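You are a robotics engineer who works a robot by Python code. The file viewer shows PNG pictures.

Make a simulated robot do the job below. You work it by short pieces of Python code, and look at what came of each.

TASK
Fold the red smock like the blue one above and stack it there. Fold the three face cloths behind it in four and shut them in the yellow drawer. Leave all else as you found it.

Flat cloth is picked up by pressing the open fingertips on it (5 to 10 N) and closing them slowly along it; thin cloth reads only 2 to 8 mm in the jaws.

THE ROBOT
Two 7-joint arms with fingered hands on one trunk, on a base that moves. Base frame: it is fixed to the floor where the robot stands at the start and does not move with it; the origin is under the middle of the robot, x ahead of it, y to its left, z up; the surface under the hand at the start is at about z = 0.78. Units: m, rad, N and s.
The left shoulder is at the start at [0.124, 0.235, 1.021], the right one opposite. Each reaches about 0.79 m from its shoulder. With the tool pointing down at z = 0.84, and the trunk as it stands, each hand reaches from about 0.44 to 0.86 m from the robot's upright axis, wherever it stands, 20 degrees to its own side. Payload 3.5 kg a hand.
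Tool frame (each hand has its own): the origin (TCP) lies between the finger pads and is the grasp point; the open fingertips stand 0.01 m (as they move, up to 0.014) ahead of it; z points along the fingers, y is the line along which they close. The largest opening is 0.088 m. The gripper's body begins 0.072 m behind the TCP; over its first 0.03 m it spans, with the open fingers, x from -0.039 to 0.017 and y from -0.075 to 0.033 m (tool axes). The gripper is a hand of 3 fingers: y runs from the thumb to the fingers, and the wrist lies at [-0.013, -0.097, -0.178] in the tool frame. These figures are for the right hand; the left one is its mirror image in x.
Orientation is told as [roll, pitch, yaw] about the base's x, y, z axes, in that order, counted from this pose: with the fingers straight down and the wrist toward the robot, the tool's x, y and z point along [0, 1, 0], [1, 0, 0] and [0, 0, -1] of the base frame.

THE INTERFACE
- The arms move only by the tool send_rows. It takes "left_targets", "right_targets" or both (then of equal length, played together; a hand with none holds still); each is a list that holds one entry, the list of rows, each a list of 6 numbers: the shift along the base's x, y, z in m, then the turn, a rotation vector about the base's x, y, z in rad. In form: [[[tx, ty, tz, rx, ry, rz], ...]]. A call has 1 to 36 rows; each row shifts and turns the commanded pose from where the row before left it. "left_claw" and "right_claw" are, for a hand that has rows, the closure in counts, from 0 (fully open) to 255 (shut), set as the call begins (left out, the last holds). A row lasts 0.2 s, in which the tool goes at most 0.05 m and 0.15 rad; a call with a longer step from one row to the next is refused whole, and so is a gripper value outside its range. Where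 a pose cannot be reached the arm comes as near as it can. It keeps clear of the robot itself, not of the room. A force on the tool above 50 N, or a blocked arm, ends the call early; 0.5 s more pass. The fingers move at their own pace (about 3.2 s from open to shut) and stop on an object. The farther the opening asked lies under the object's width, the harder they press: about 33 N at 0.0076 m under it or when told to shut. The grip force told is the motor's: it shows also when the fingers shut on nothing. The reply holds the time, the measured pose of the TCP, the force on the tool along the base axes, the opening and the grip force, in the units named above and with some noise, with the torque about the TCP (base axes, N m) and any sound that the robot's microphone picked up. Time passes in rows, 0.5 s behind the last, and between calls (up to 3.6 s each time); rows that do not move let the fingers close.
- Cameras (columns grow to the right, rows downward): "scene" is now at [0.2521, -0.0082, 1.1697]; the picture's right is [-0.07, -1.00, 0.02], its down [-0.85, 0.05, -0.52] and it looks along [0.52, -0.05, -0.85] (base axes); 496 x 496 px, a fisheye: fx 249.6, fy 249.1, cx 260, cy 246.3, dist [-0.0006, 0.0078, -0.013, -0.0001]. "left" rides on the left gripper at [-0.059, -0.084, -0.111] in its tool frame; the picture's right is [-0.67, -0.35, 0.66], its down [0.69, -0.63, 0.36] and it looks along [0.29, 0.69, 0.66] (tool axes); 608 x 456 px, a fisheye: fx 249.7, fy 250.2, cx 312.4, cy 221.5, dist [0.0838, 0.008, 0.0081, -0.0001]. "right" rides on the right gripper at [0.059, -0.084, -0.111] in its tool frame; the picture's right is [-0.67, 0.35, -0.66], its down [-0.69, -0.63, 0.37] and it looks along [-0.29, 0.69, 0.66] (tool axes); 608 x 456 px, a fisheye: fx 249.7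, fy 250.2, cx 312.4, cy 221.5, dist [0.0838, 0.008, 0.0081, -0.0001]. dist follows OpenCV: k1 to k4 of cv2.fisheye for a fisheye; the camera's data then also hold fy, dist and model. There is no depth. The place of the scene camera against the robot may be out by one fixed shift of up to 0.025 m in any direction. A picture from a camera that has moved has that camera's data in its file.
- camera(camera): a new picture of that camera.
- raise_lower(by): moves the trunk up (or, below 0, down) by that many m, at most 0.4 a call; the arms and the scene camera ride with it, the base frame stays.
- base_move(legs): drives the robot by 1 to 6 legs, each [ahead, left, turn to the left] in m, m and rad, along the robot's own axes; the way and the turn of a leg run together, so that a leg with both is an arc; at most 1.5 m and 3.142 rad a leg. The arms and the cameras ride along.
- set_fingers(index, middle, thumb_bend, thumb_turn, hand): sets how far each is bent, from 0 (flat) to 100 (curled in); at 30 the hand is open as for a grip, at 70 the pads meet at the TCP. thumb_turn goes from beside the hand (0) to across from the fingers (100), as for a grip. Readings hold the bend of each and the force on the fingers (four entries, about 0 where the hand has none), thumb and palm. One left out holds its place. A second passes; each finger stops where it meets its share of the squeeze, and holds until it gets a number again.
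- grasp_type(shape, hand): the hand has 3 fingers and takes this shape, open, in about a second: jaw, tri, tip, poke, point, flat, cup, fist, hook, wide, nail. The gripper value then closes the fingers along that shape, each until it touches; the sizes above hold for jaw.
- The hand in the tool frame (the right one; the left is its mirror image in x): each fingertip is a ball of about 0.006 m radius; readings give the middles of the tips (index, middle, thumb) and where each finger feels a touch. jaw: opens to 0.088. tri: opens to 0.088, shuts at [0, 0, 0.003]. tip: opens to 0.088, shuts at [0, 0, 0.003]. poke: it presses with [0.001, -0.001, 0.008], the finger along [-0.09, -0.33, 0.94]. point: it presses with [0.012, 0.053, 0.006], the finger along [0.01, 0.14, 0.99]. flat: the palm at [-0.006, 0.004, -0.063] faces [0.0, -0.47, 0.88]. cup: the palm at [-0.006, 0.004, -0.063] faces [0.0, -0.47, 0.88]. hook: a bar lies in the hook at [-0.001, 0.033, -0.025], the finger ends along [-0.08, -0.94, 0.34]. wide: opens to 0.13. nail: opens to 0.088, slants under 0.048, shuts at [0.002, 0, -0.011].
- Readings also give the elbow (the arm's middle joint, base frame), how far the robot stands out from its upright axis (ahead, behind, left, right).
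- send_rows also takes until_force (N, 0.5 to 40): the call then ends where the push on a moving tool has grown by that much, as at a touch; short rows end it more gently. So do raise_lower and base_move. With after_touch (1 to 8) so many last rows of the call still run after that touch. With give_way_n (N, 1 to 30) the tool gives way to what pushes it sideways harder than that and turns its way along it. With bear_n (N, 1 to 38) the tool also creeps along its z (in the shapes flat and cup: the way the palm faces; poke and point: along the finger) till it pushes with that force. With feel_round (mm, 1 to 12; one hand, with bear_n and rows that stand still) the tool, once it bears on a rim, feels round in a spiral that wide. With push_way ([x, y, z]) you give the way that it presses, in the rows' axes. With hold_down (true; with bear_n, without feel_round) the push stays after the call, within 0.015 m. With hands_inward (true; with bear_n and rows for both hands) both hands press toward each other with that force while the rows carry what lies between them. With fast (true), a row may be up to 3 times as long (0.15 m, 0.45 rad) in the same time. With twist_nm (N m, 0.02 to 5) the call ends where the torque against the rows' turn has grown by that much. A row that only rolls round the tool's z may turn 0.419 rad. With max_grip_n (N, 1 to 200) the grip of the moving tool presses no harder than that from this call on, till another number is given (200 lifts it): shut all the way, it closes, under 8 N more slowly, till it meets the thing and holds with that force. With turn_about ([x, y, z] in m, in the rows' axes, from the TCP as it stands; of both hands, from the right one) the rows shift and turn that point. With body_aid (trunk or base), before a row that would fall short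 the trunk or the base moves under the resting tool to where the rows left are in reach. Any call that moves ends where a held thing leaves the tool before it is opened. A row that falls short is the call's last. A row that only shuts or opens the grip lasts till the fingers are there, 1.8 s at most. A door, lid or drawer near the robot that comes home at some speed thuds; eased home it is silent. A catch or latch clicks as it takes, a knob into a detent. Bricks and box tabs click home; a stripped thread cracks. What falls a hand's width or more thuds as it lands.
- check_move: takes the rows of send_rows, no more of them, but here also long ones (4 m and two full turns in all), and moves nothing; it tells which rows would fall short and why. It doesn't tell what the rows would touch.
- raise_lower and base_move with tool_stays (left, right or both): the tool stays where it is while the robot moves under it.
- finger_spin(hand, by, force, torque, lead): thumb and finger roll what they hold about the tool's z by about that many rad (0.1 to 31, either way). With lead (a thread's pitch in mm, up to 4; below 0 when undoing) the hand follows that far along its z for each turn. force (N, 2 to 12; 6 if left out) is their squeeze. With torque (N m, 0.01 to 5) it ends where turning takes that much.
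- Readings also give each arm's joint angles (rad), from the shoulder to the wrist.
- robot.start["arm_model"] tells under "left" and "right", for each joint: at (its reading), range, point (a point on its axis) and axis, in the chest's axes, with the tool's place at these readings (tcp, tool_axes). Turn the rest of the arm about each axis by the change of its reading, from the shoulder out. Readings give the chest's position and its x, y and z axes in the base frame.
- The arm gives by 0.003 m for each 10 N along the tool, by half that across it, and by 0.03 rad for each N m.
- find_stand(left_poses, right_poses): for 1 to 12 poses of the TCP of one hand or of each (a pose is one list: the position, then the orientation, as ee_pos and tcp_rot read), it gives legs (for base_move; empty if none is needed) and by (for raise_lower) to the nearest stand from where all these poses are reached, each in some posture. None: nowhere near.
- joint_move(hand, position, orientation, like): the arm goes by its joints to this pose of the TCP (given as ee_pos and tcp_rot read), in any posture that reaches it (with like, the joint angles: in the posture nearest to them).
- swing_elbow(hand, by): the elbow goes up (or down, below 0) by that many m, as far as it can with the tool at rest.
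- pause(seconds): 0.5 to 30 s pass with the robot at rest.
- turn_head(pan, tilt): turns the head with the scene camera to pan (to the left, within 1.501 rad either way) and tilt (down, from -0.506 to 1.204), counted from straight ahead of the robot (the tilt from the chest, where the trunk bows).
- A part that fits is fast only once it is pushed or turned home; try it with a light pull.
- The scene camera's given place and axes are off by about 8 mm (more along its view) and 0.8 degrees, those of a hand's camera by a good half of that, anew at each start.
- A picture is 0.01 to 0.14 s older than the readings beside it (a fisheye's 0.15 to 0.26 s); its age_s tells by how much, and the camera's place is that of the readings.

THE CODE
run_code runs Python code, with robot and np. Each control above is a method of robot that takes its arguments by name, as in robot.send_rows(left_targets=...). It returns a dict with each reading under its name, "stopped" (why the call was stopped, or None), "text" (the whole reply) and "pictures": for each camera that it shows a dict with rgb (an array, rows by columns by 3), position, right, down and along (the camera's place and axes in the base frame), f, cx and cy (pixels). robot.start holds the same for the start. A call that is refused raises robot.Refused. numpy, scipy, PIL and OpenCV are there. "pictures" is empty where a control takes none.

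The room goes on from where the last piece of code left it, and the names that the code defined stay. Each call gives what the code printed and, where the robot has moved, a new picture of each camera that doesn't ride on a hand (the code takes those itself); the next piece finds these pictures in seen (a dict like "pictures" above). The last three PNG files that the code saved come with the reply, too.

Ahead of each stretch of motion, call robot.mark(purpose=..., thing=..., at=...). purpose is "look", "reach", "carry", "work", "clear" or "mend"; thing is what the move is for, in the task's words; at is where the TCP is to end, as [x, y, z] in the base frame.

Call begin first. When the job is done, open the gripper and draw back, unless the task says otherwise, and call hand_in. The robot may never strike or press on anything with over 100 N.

Request:
begin()

```text
The code runs in /workdir/runs/start0.
time: 0.0
left_ee_pos: [0.5329, 0.1734, 0.8685]
left_tcp_rot: [-0.002, 0.0, 0.0]
left_ft_force: [0.0, 0.0, 0.0]
left_wrist_torque: [0.0, 0.0, 0.0]
left_width: 0.0876
left_grip_force: 0.0
left_shape: jaw
left_bend: [30.0, 30.0, 30.0, 97.0]
left_finger forces: [0.0, 0.0, 0.0, 0.0, 0.0, 0.1]
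left_fingertips: [[-0.0057, 0.0487, 0.0013], [0.0083, 0.0501, 0.0026], [0.0004, -0.0495, 0.0011]]
left_joint angles: [1.445, 1.227, -0.93, 2.222, 1.566, -1.817, 1.874]
left_elbow: [0.332, 0.454, 1.017]
right_ee_pos: [0.5074, -0.2546, 0.8143]
right_tcp_rot: [0.0, 0.002, 0.0]
right_ft_force: [0.0, 0.0, 0.0]
right_wrist_torque: [0.0, 0.0, 0.0]
right_width: 0.0876
right_grip_force: 0.1
right_shape: jaw
right_bend: [30.0, 30.0, 30.0, 97.0]
right_finger forces: [0.1, 0.0, 0.1, 0.0, 0.1, 0.0]
right_fingertips: [[0.0051, 0.0494, 0.0025], [-0.0087, 0.0494, 0.0027], [0.0007, -0.0499, 0.001]]
right_joint angles: [1.075, 1.477, -0.791, 2.314, -2.663, 1.492, -2.356]
right_elbow: [0.253, -0.509, 1.011]
trunk travel left (down, up): [-0.111, 0.343]
robot x, y, heading: [-0.004, 0.0053, -0.004]
stands out: [0.6, 0.24, 0.52, 0.57]
chest position: [0.0663, -0.0003, 1.0222]
chest axes: [[0.9512, 0.0001, -0.3084], [0.0, 1.0, 0.0003], [0.3084, -0.0003, 0.9512]]
head pan, tilt: [-0.07, 0.709]
at 0 s; pictures: scene
```

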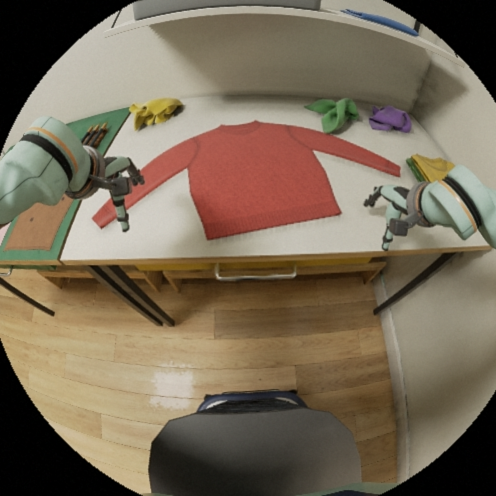

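```python
import numpy as np, cv2, json
from PIL import Image
print(robot.start.keys())
for k,v in robot.start.items():
    if k not in('pictures','text'): print(k, v)
def save(p,name,scale=2,crop=None):
    im=p['rgb']
    if crop: im=im[crop[1]:crop[3],crop[0]:crop[2]]
    im=cv2.resize(np.ascontiguousarray(im),None,fx=scale,fy=scale,interpolation=cv2.INTER_CUBIC)
    Image.fromarray(im).save(name)
P={}
for c in ['scene','left','right']:
    r=robot.camera(camera=c)
    P[c]=r['pictures'][c]
    print({k:v for k,v in P[c].items() if k!='rgb'})
    save(P[c],c+'.png',2.5 if c=='scene' else 2)
```

```text
dict_keys(['stopped', 'text', 'time', 'left_ee_pos', 'left_tcp_rot', 'left_ft_force', 'left_wrist_torque', 'left_width', 'left_grip_force', 'left_shape', 'left_bend', 'left_finger forces', 'left_fingertips', 'left_joint angles', 'left_elbow', 'right_ee_pos', 'right_tcp_rot', 'right_ft_force', 'right_wrist_torque', 'right_width', 'right_grip_force', 'right_shape', 'right_bend', 'right_finger forces', 'right_fingertips', 'right_joint angles', 'right_elbow', 'trunk travel left (down, up)', 'robot x, y, heading', 'stands out', 'chest position', 'chest axes', 'head pan, tilt', 'pictures', 'arm_model'])
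stopped None
time 0.0
left_ee_pos [0.5329, 0.1734, 0.8685]
left_tcp_rot [-0.002, 0.0, 0.0]
left_ft_force [0.0, 0.0, 0.0]
left_wrist_torque [0.0, 0.0, 0.0]
left_width 0.0876
left_grip_force 0.0
left_shape jaw
left_bend [30.0, 30.0, 30.0, 97.0]
left_finger forces [0.0, 0.0, 0.0, 0.0, 0.0, 0.1]
left_fingertips [[-0.0057, 0.0487, 0.0013], [0.0083, 0.0501, 0.0026], [0.0004, -0.0495, 0.0011]]
left_joint angles [1.445, 1.227, -0.93, 2.222, 1.566, -1.817, 1.874]
left_elbow [0.332, 0.454, 1.017]
right_ee_pos [0.5074, -0.2546, 0.8143]
right_tcp_rot [0.0, 0.002, 0.0]
right_ft_force [0.0, 0.0, 0.0]
right_wrist_torque [0.0, 0.0, 0.0]
right_width 0.0876
right_grip_force 0.1
right_shape jaw
right_bend [30.0, 30.0, 30.0, 97.0]
right_finger forces [0.1, 0.0, 0.1, 0.0, 0.1, 0.0]
right_fingertips [[0.0051, 0.0494, 0.0025], [-0.0087, 0.0494, 0.0027], [0.0007, -0.0499, 0.001]]
right_joint angles [1.075, 1.477, -0.791, 2.314, -2.663, 1.492, -2.356]
right_elbow [0.253, -0.509, 1.011]
trunk travel left (down, up) [-0.111, 0.343]
robot x, y, heading [-0.004, 0.0053, -0.004]
stands out [0.6, 0.24, 0.52, 0.57]
chest position [0.0663, -0.0003, 1.0222]
chest axes [[0.9512, 0.0001, -0.3084], [0.0, 1.0, 0.0003], [0.3084, -0.0003, 0.9512]]
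head pan, tilt [-0.07, 0.709]
arm_model {'left': {'at': [1.44583, 1.22732, -0.92956, 2.22093, 1.56591, -1.81741, 1.87466], 'range': [[-1.15192, 2.96706], [-0.40143, 2.56563], [-2.56563, 2.56563], [0.03491, 2.51327], [-2.86234, 2.86234], [-2.86234, 2.86234], [-3.00197, 3.00197]], 'point': [[0.0354, 0.1733, 0.0002], [0.0551, 0.2356, 0.0169], [0.1089, 0.3066, 0.032], [0.2547, 0.4547, 0.0774], [0.2995, 0.3741, 0.1037], [0.3392, 0.187, 0.1385], [0.3844, 0.1869, 0.1071]], 'axis': [[0.0012, -0.9554, -0.2952], [0.1207, -0.2929, 0.9485], [-0.5947, -0.7864, -0.1672], [0.3787, -0.0906, -0.9211], [-0.2045, 0.9624, -0.1787], [-0.8823, 0.2593, -0.3929], [-0.8208, 0.0015, 0.5712]], 'slides': [False, False, False, False, False, False, False], 'tcp': [0.4867, 0.174, -0.0003], 'tool_axes': [[0.0008, 1.0, -0.0014], [0.9501, -0.0003, 0.3118], [0.3118, -0.0016, -0.9501]]}, 'right': {'at': [1.07565, 1.4769, -0.78994, 2.31466, -2.6639, 1.49156, -2.35602], 'range': [[-1.15192, 2.96706], [-0.40143, 2.56563], [-2.56563, 2.56563], [0.03491, 2.51327], [-2.86234, 2.86234], [-2.86234, 2.86234], [-3.00197, 3.00197]], 'point': [[0.0354, -0.1727, 0.0003], [0.0529, -0.237, 0.0103], [0.0833, -0.3216, 0.0194], [0.1807, -0.5087, 0.0468], [0.2461, -0.4401, 0.0616], [0.332, -0.2667, 0.0795], [0.3771, -0.2667, 0.048]], 'axis': [[-0.0013, -0.9553, 0.2958], [-0.4716, -0.2602, -0.8426], [0.3372, -0.9361, 0.1004], [-0.2385, 0.0182, 0.971], [0.4419, 0.8924, 0.0918], [0.0602, 0.6119, -0.7887], [0.8203, -0.0005, -0.572]], 'slides': [False, False, False, False, False, False, False], 'tcp': [0.4794, -0.2541, -0.0594], 'tool_axes': [[0.0004, 1.0, -0.0003], [0.9505, -0.0002, 0.3109], [0.3109, -0.0004, -0.9505]]}}
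{'position': array([ 0.2521, -0.0082,  1.1697]), 'right': array([-0.0665, -0.9976,  0.0213]), 'down': array([-0.8514,  0.0456, -0.5226]), 'along': array([ 0.5203, -0.0529, -0.8523]), 'f': 249.6, 'cx': 260.0, 'cy': 246.3, 'fy': 249.1, 'dist': array([-0.0006,  0.0078, -0.013 , -0.0001]), 'model': 'fisheye', 'age_s': 0.173}
{'position': array([0.4481, 0.1142, 0.9796]), 'right': array([-0.3486, -0.6716, -0.6538]), 'down': array([-0.6306,  0.6842, -0.3665]), 'along': array([ 0.6934,  0.2846, -0.6621]), 'f': 249.7, 'cx': 312.4, 'cy': 221.5, 'fy': 250.2, 'dist': array([ 0.0838,  0.008 ,  0.0081, -0.0001]), 'model': 'fisheye', 'age_s': 0.197}
{'position': array([ 0.4234, -0.1961,  0.9261]), 'right': array([ 0.3507, -0.6688,  0.6556]), 'down': array([-0.6297, -0.6865, -0.3637]), 'along': array([ 0.6933, -0.2852, -0.6618]), 'f': 249.7, 'cx': 312.4, 'cy': 221.5, 'fy': 250.2, 'dist': array([ 0.0838,  0.008 ,  0.0081, -0.0001]), 'model': 'fisheye', 'age_s': 0.181}
at 0 s; pictures: scene.png, left.png, right.png
```

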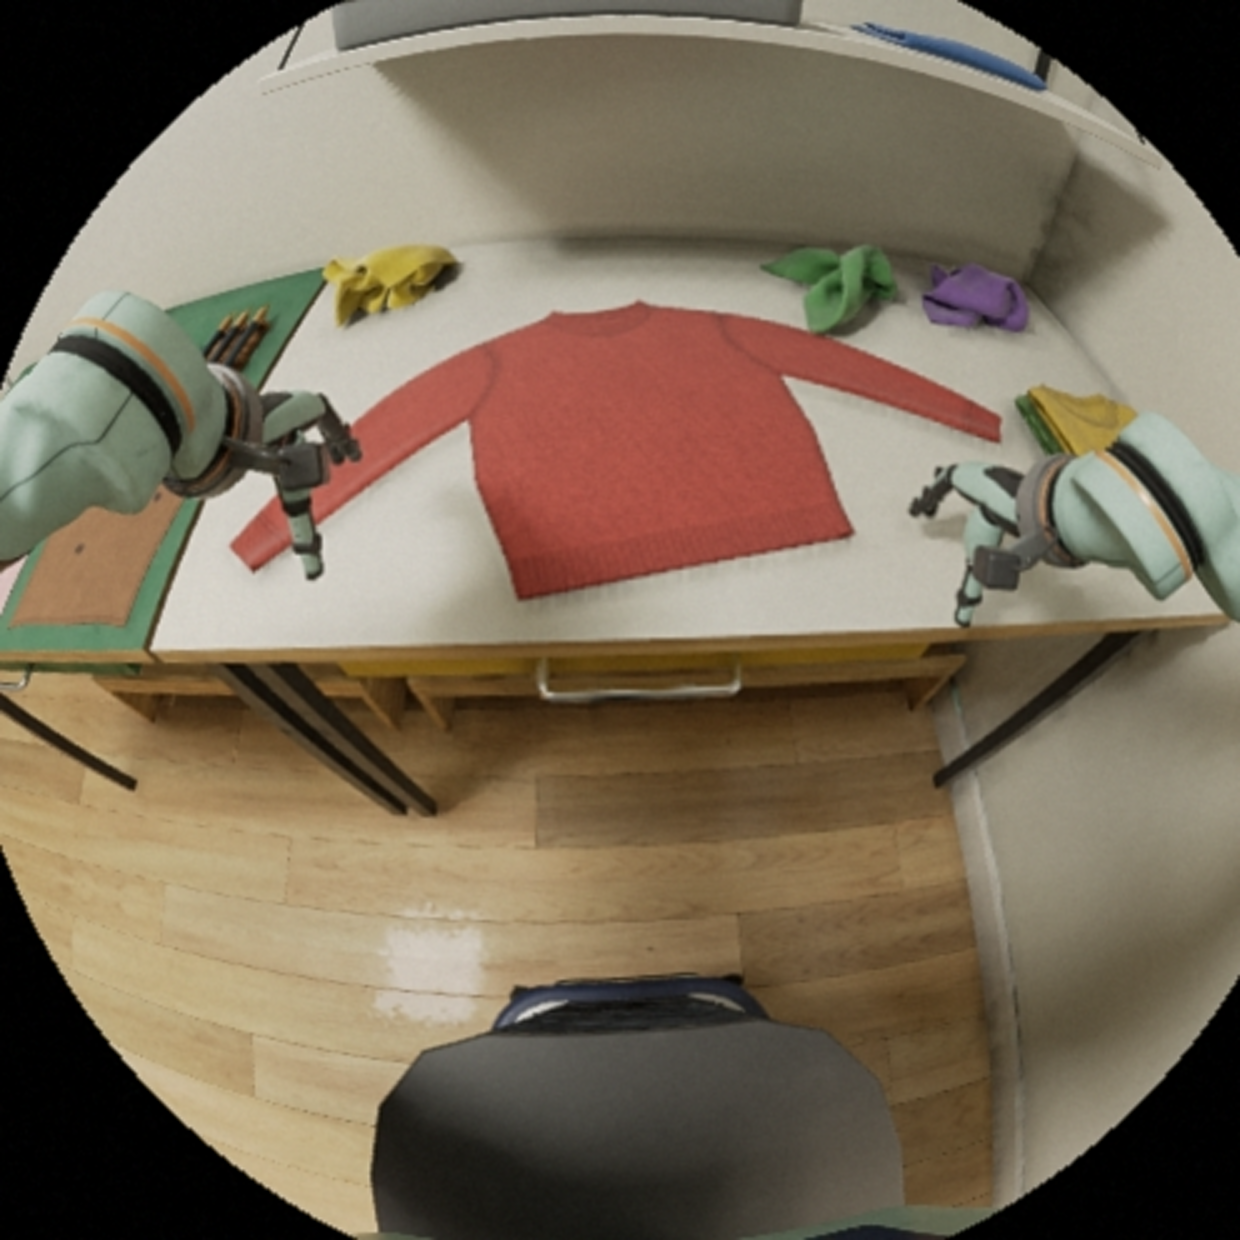

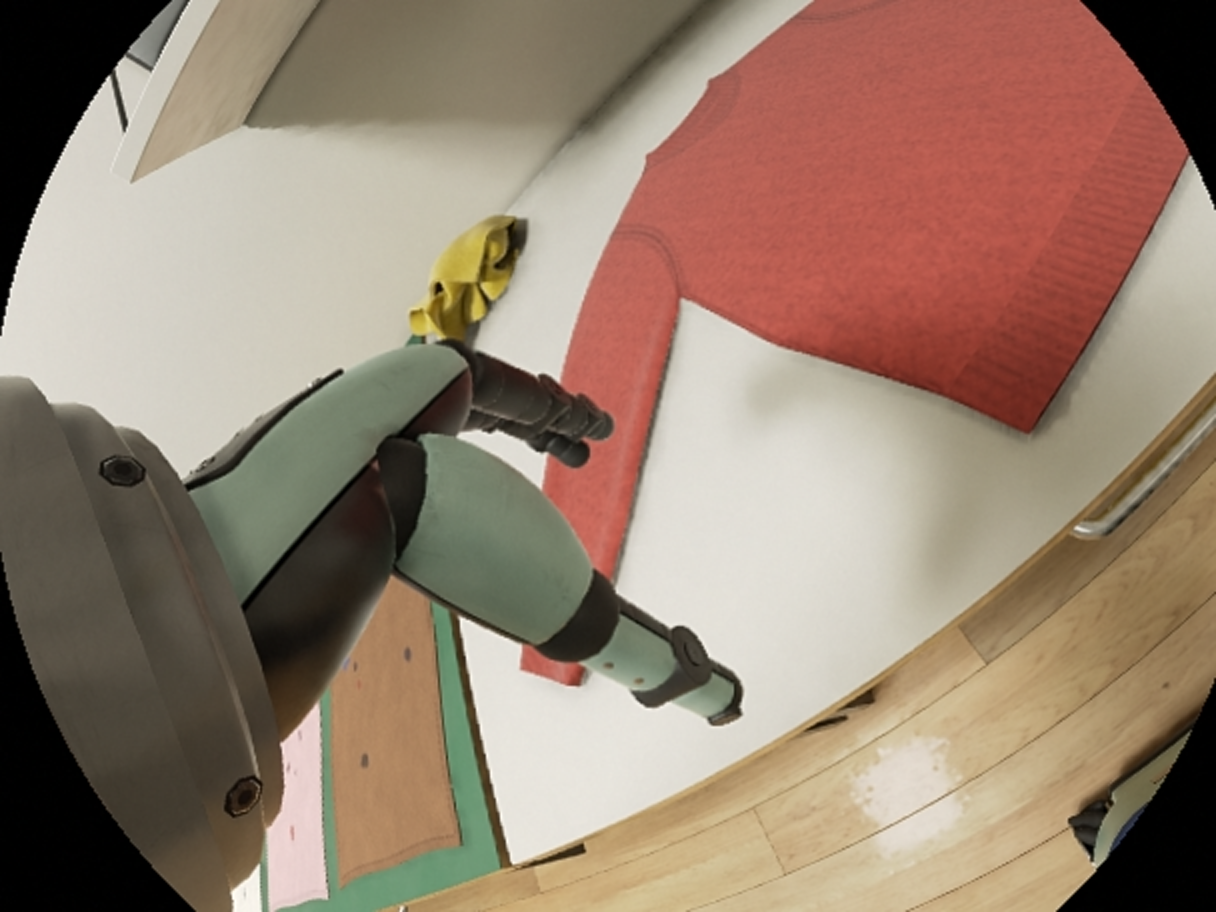

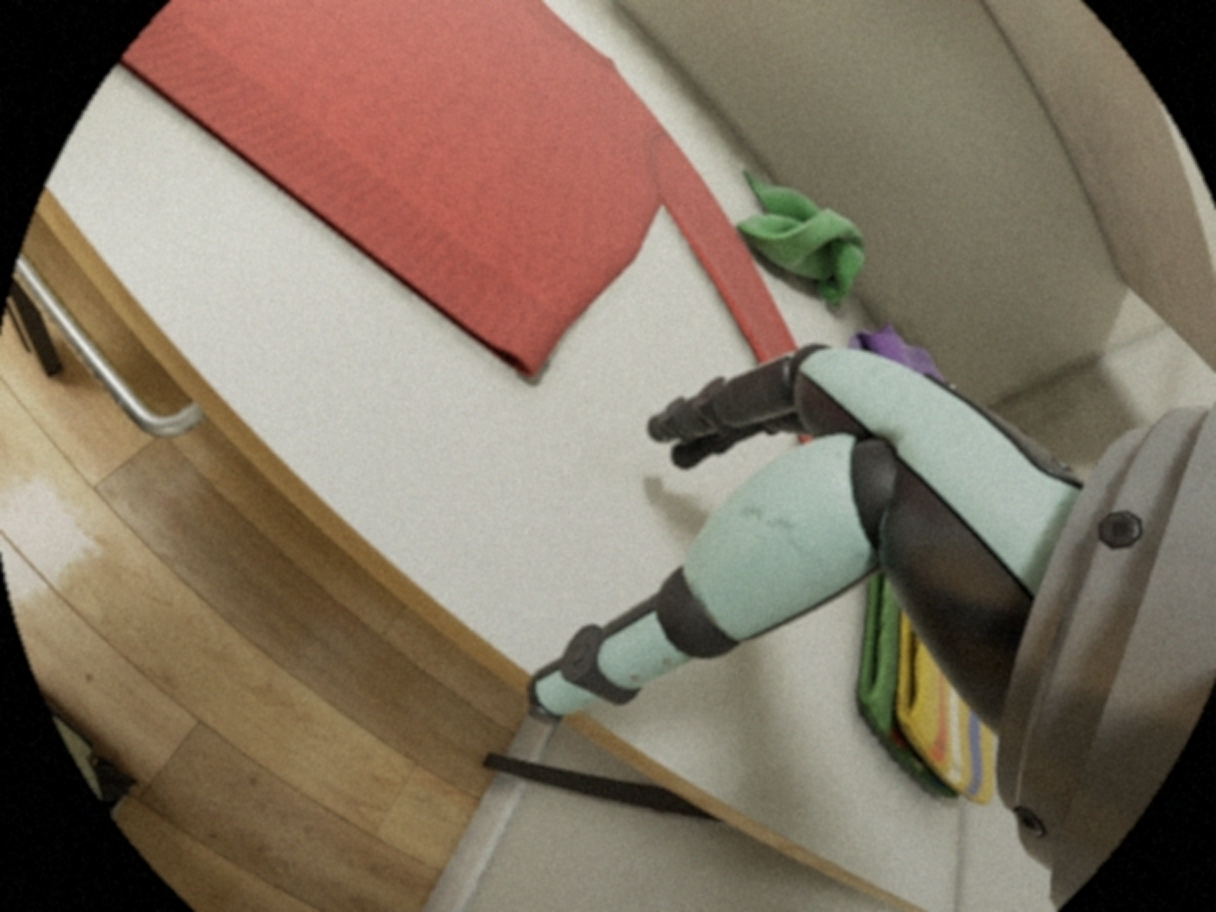

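```python
def proj(p,X):
    X=np.asarray(X,float); d=X-p['position']
    x=d@p['right']; y=d@p['down']; z=d@p['along']
    r=np.hypot(x,y); th=np.arctan2(r,z); k=p['dist']
    thd=th*(1+k[0]*th**2+k[1]*th**4+k[2]*th**6+k[3]*th**8)
    s=thd/np.maximum(r,1e-9)
    u=p['cx']+p['f']*x*s; v=p['cy']+p['fy']*y*s
    bad=th>1.45
    u=np.where(bad,-1000,u); v=np.where(bad,-1000,v)
    return np.stack([u,v],-1)
def ray(p,u,v):
    a=(u-p['cx'])/p['f']; b=(v-p['cy'])/p['fy']; thd=np.hypot(a,b); k=p['dist']
    th=thd
    for i in range(30):
        f=th*(1+k[0]*th**2+k[1]*th**4+k[2]*th**6+k[3]*th**8)-thd
        df=1+3*k[0]*th**2+5*k[1]*th**4+7*k[2]*th**6+9*k[3]*th**8
        th-=f/df
    s=np.sin(th)/max(thd,1e-9)
    d=a*s*p['right']+b*s*p['down']+np.cos(th)*p['along']
    return d/np.linalg.norm(d)
def onz(p,u,v,z):
    d=ray(p,u,v); t=(z-p['position'][2])/d[2]; return p['position']+t*d
def onx(p,u,v,x):
    d=ray(p,u,v); t=(x-p['position'][0])/d[0]; return p['position']+t*d
def tri(obs):
    A=np.zeros((3,3));b=np.zeros(3)
    for p,u,v in obs:
        d=ray(p,u,v);M=np.eye(3)-np.outer(d,d);A+=M;b+=M@p['position']
    X=np.linalg.solve(A,b)
    return X,[float(np.linalg.norm(np.cross(X-p['position'],ray(p,u,v)))) for p,u,v in obs]
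def top(p,name,z=0.78,xr=(0.35,1.05),yr=(-0.7,0.7),res=0.001,grid=0.05,pts=None):
    xs=np.arange(xr[1],xr[0],-res); ys=np.arange(yr[1],yr[0],-res)
    Y,X=np.meshgrid(ys,xs)
    uv=proj(p,np.stack([X,Y,np.full_like(X,z)],-1)).astype(np.float32)
    im=cv2.remap(np.ascontiguousarray(p['rgb']),uv[...,0],uv[...,1],cv2.INTER_CUBIC)
    raw=im.copy()
    if grid:
        ov=im.copy()
        for x in np.arange(np.ceil(xr[0]/grid)*grid,xr[1]+1e-6,grid):
            r=int(round((xr[1]-x)/res)); cv2.line(ov,(0,r),(im.shape[1],r),(0,255,255),1)
        for y in np.arange(np.ceil(yr[0]/grid)*grid,yr[1]+1e-6,grid):
            c=int(round((yr[1]-y)/res)); cv2.line(ov,(c,0),(c,im.shape[0]),(0,255,255),1)
        im=cv2.addWeighted(ov,0.25,im,0.75,0)
        for x in np.arange(np.ceil(xr[0]/grid)*grid,xr[1]+1e-6,grid):
            r=int(round((xr[1]-x)/res)); cv2.putText(im,'%.2f'%x,(2,r-2),cv2.FONT_HERSHEY_SIMPLEX,0.4,(0,0,255),1)
        for y in np.arange(np.ceil(yr[0]/grid)*grid,yr[1]+1e-6,grid):
            c=int(round((yr[1]-y)/res)); cv2.putText(im,'%.2f'%y,(c-15,12),cv2.FONT_HERSHEY_SIMPLEX,0.4,(0,0,255),1)
    if pts is not None:
        for q in pts: cv2.circle(im,(int(round((yr[1]-q[1])/res)),int(round((xr[1]-q[0])/res))),4,(255,0,255),1)
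    if name: Image.fromarray(im).save(name)
    return raw
top(P['scene'],'t_scene.png');top(P['left'],'t_left.png');top(P['right'],'t_right.png')
# triangulate hem corners
print(tri([(P['scene'],520/2.5,600/2.5),(P['left'],1031/2,432/2),(P['right'],122/2,61/2)]))
print(tri([(P['scene'],853/2.5,534/2.5),(P['right'],533/2,377/2)]))
print(tri([(P['scene'],470/2.5,418/2.5),(P['left'],682/2,297/2)]))
print(tri([(P['scene'],783/2.5,376/2.5),(P['right'],662/2,205/2)]))
```

```text
(array([0.533872  , 0.05142663, 0.74261643]), [0.019586332803645756, 0.019273218340555454, 0.02133521633647688])
(array([ 0.56314768, -0.2093538 ,  0.78002775]), [0.0012911618482857646, 0.0012911618482856506])
(array([0.68247386, 0.11543853, 0.80986461]), [0.004587850951007158, 0.004587850951007119])
(array([ 0.78078414, -0.19309376,  0.77929815]), [0.00014902556551985973, 0.00014902556551986537])
at 0 s; pictures: t_scene.png, t_left.png, t_right.png
```

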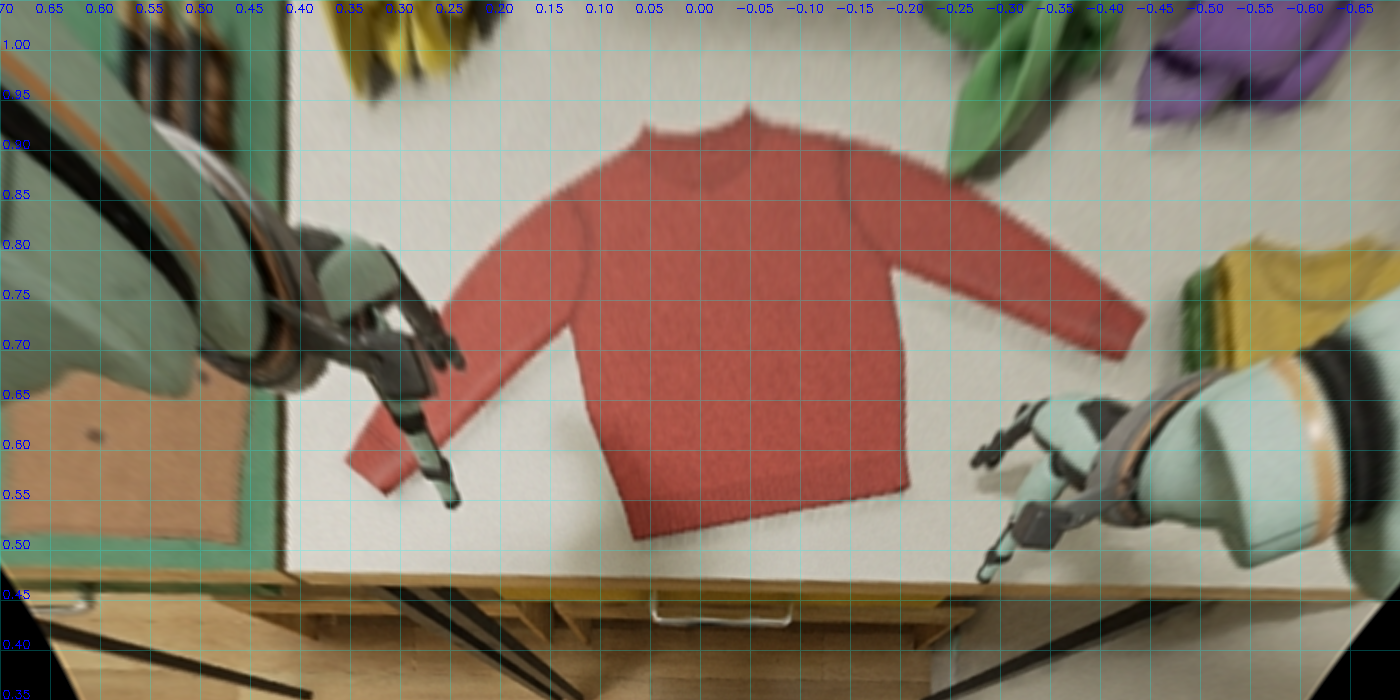

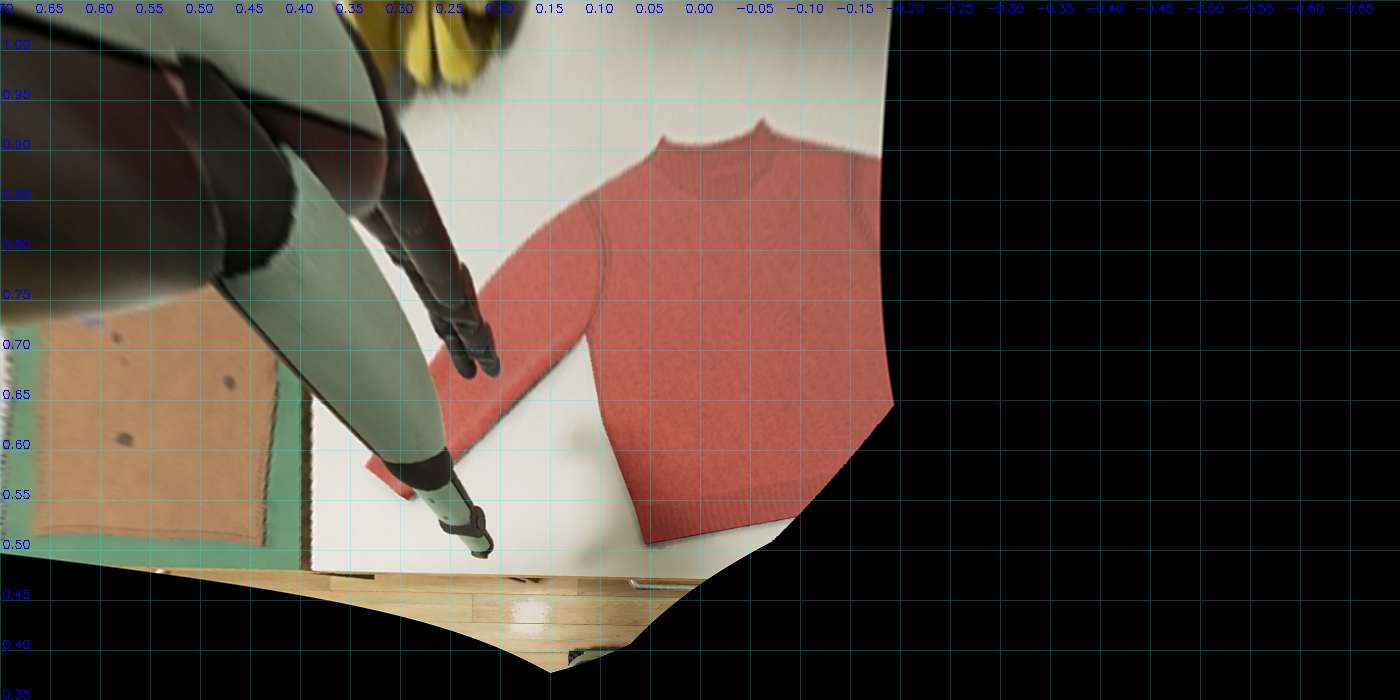

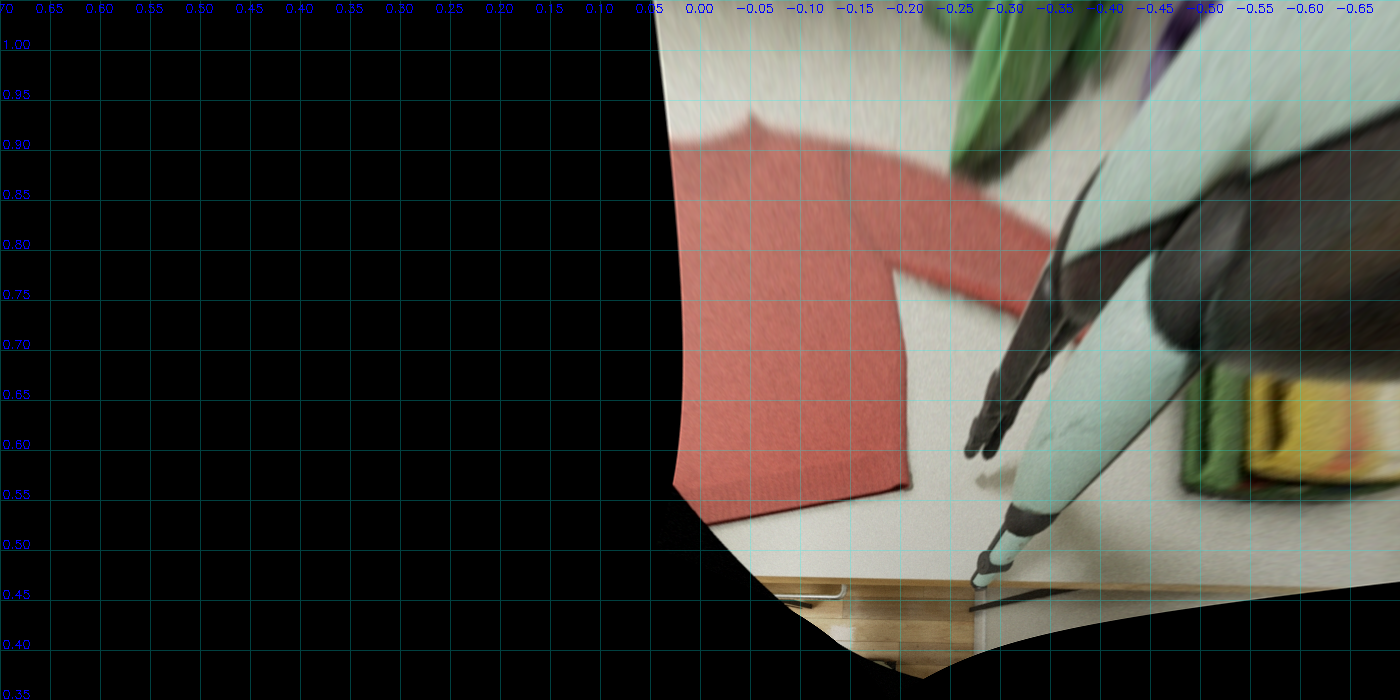

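```python
robot.mark(purpose="look",thing="blue smock on the shelf",at=[0.507,-0.255,1.15])
r=robot.raise_lower(by=0.34)
print(r['text'])
r=robot.turn_head(pan=-0.35,tilt=0.65)
print(r['text'])
S1=robot.camera(camera='scene')['pictures']['scene']
save(S1,'scene.png',2.5)
print({k:v for k,v in S1.items() if k!='rgb'})
R1=robot.camera(camera='right')['pictures']['right'];save(R1,'right.png',2)
L1=robot.camera(camera='left')['pictures']['left'];save(L1,'left.png',2)
```

```text
time: 4.6
left_ee_pos: [0.5336, 0.1738, 1.2071]
left_tcp_rot: [0.0, 0.002, 0.0]
left_ft_force: [-1.0, 0.3, -0.7]
left_wrist_torque: [0.13, -0.31, 0.06]
left_width: 0.0876
left_grip_force: 0.1
left_shape: jaw
left_bend: [30.0, 30.0, 30.0, 97.0]
left_finger forces: [0.0, 0.0, 0.0, 0.0, 0.0, 0.1]
left_fingertips: [[-0.0057, 0.0487, 0.0013], [0.0083, 0.0501, 0.0026], [0.0004, -0.0495, 0.0011]]
left_joint angles: [1.218, 0.984, -1.07, 1.812, 1.408, -1.574, 1.576]
left_elbow: [0.268, 0.421, 1.371]
right_ee_pos: [0.5081, -0.2543, 1.1532]
right_tcp_rot: [0.0, 0.002, 0.002]
right_ft_force: [1.1, -1.7, -0.2]
right_wrist_torque: [0.25, 0.2, 0.05]
right_width: 0.0876
right_grip_force: 0.1
right_shape: jaw
right_bend: [30.0, 30.0, 30.0, 97.0]
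right_finger forces: [0.0, 0.0, 0.1, 0.0, 0.1, 0.0]
right_fingertips: [[0.0051, 0.0494, 0.0025], [-0.0087, 0.0494, 0.0027], [0.0007, -0.0499, 0.001]]
right_joint angles: [1.131, 1.227, -1.22, 1.915, -2.566, 1.248, -2.363]
right_elbow: [0.215, -0.474, 1.382]
trunk travel left (down, up): [-0.451, 0.003]
robot x, y, heading: [-0.004, 0.0053, -0.004]
stands out: [0.6, 0.23, 0.49, 0.54]
chest position: [-0.0264, -0.0004, 1.3771]
chest axes: [[1.0, 0.0, -0.0028], [0.0, 1.0, 0.0003], [0.0028, -0.0003, 1.0]]
head pan, tilt: [-0.07, 0.709]
time: 5.8
left_ee_pos: [0.5333, 0.1738, 1.2079]
left_tcp_rot: [0.0, 0.0, 0.0]
left_ft_force: [-1.0, 0.3, -0.7]
left_wrist_torque: [0.08, -0.32, 0.06]
left_width: 0.0876
left_grip_force: 0.0
left_shape: jaw
left_bend: [30.0, 30.0, 30.0, 97.0]
left_finger forces: [0.0, 0.1, 0.0, 0.0, 0.0, 0.0]
left_fingertips: [[-0.0057, 0.0487, 0.0013], [0.0083, 0.0501, 0.0026], [0.0004, -0.0495, 0.0011]]
left_joint angles: [1.22, 0.984, -1.068, 1.813, 1.41, -1.576, 1.578]
left_elbow: [0.268, 0.421, 1.371]
right_ee_pos: [0.5078, -0.2543, 1.154]
right_tcp_rot: [0.0, 0.002, 0.0]
right_ft_force: [1.1, -1.7, -0.3]
right_wrist_torque: [0.26, 0.19, 0.05]
right_width: 0.0876
right_grip_force: 0.1
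right_shape: jaw
right_bend: [30.0, 30.0, 30.0, 97.0]
right_finger forces: [0.0, 0.1, 0.0, 0.1, 0.1, 0.0]
right_fingertips: [[0.0051, 0.0494, 0.0025], [-0.0087, 0.0494, 0.0027], [0.0007, -0.0499, 0.001]]
right_joint angles: [1.133, 1.229, -1.218, 1.916, -2.566, 1.25, -2.365]
right_elbow: [0.215, -0.475, 1.382]
trunk travel left (down, up): [-0.451, 0.003]
robot x, y, heading: [-0.004, 0.0053, -0.004]
stands out: [0.6, 0.23, 0.49, 0.54]
chest position: [-0.0266, -0.0004, 1.3768]
chest axes: [[1.0, 0.0, -0.0026], [0.0, 1.0, 0.0003], [0.0026, -0.0003, 1.0]]
head pan, tilt: [-0.351, 0.649]
{'position': array([ 0.1019, -0.0399,  1.5806]), 'right': array([-3.429e-01, -9.394e-01,  6.000e-04]), 'down': array([-0.5704,  0.2077, -0.7946]), 'along': array([ 0.7463, -0.2729, -0.6071]), 'f': 249.6, 'cx': 260.0, 'cy': 246.3, 'fy': 249.1, 'dist': array([-0.0006,  0.0078, -0.013 , -0.0001]), 'model': 'fisheye', 'age_s': 0.183}
at 6 s; pictures: scene, scene.png, right.png, left.png
```

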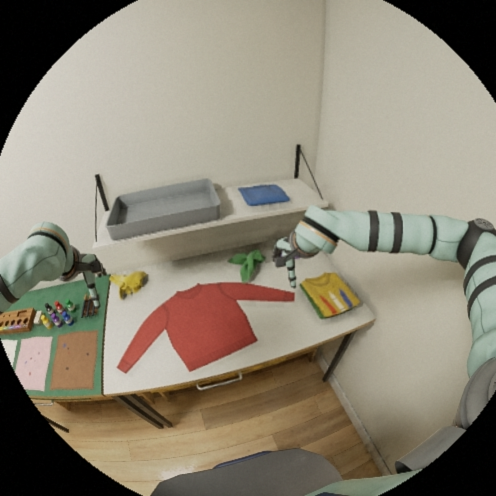

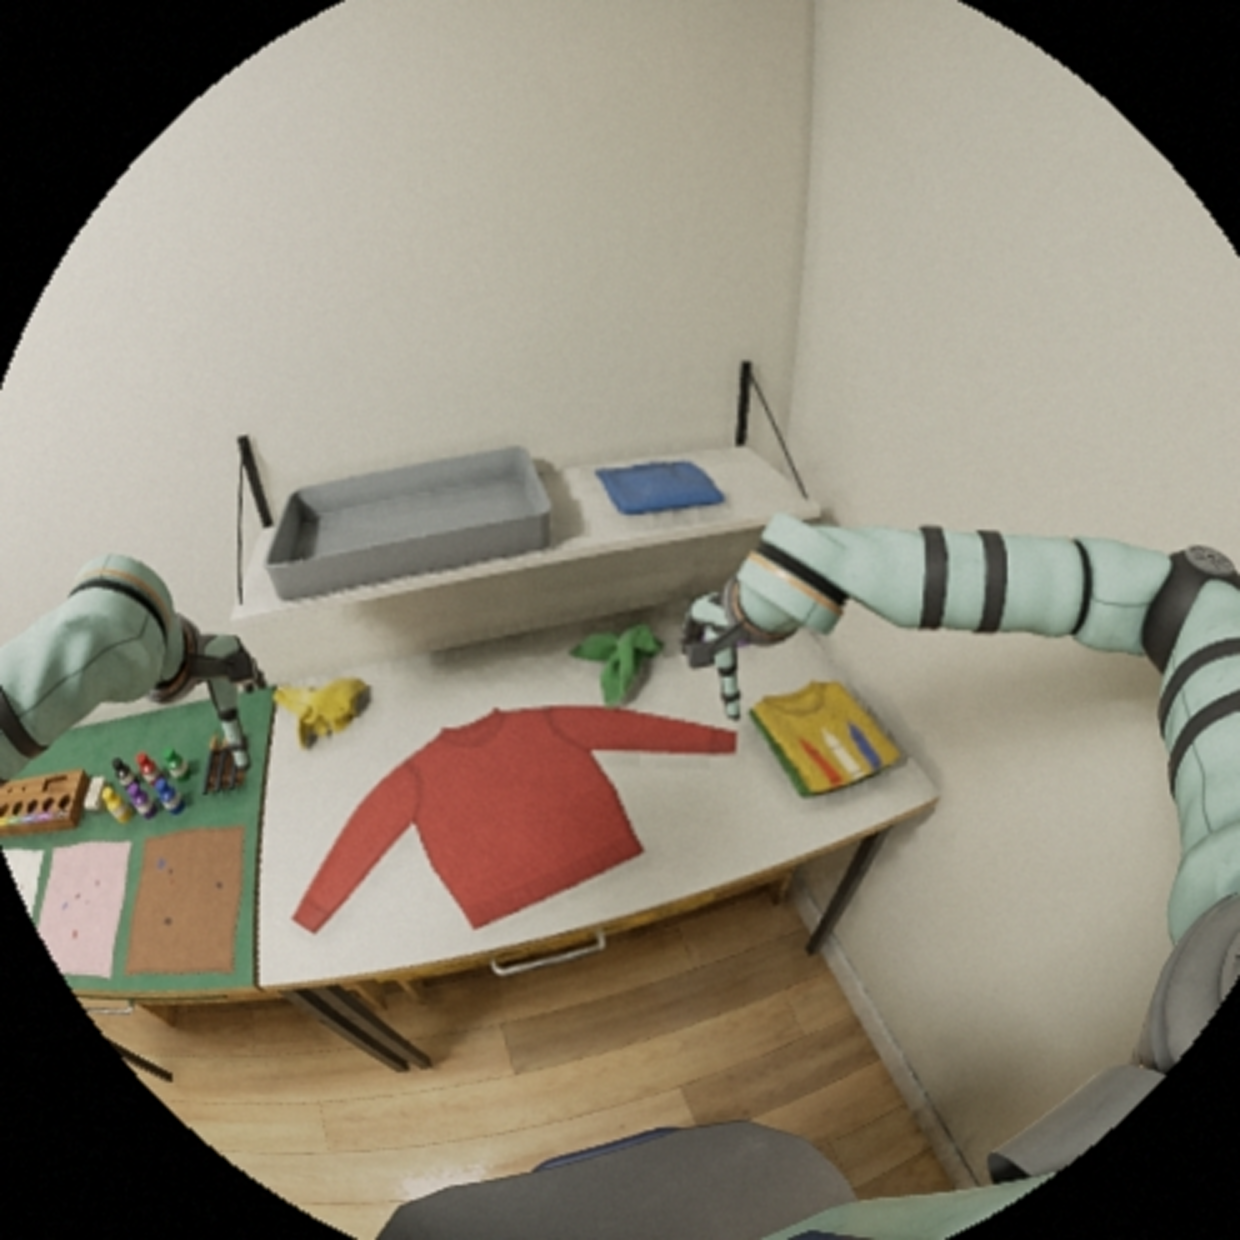

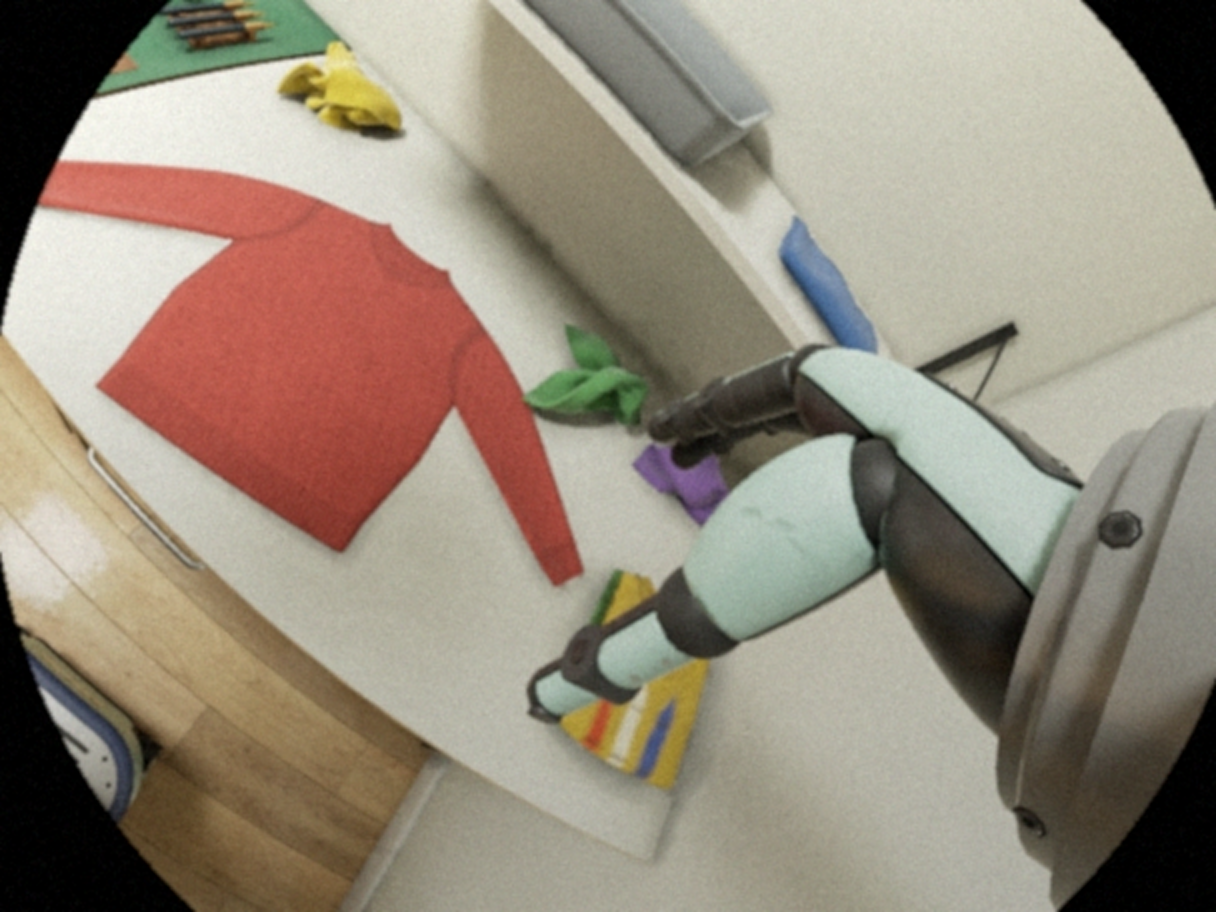

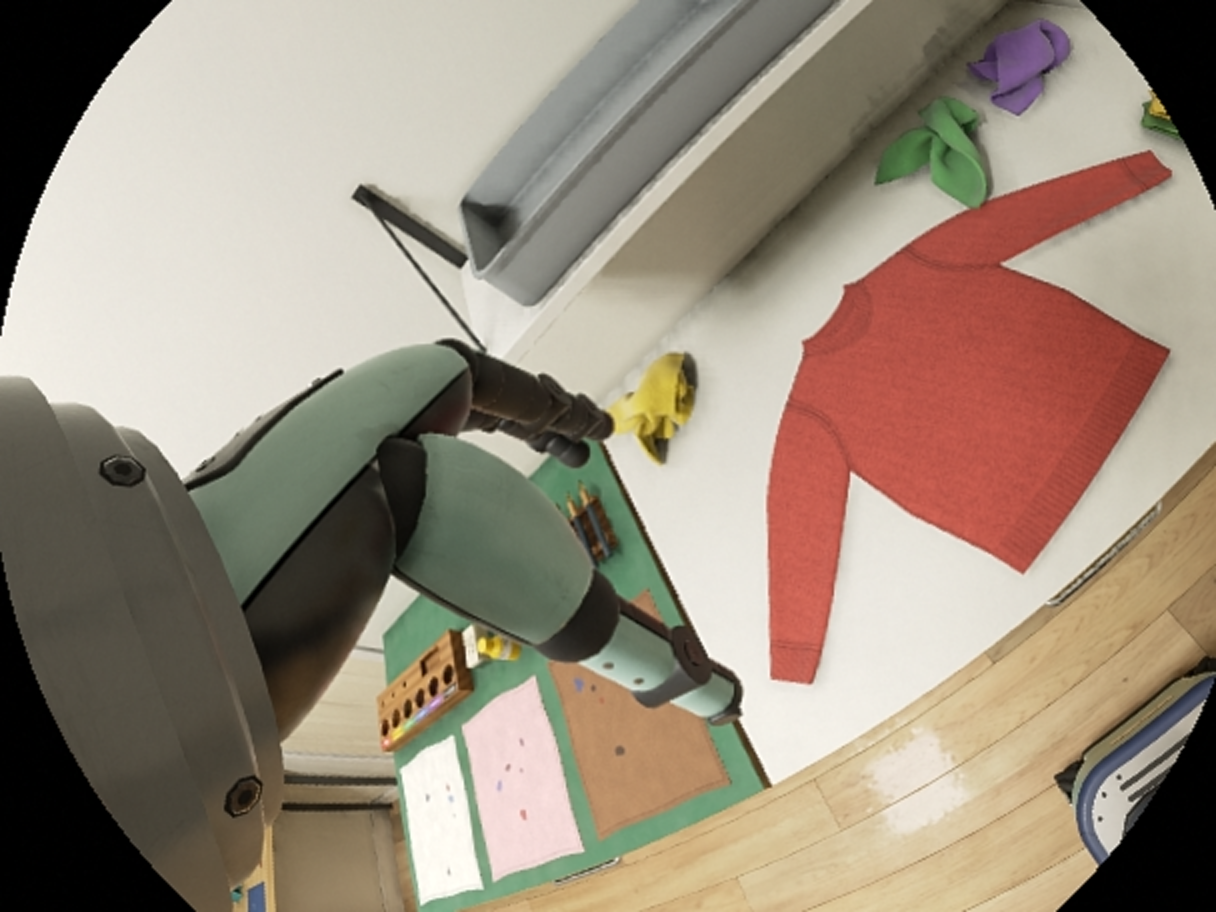

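```python
def shot(c,n=1):
    ps=[robot.camera(camera=c)['pictures'][c] for i in range(n)]
    p=dict(ps[-1]); p['rgb']=np.mean([q['rgb'].astype(float) for q in ps],0).round().astype(np.uint8); return p
S1=shot('scene',8); R1=shot('right',8); L1=shot('left',4)
save(S1,'a.png',12,(225,165,335,225))
save(R1,'b.png',8,(360,90,480,200))
save(P['scene'],'c.png',10,(320,0,460,75))
```

```text
at 6 s; pictures: a.png, b.png, c.png
```

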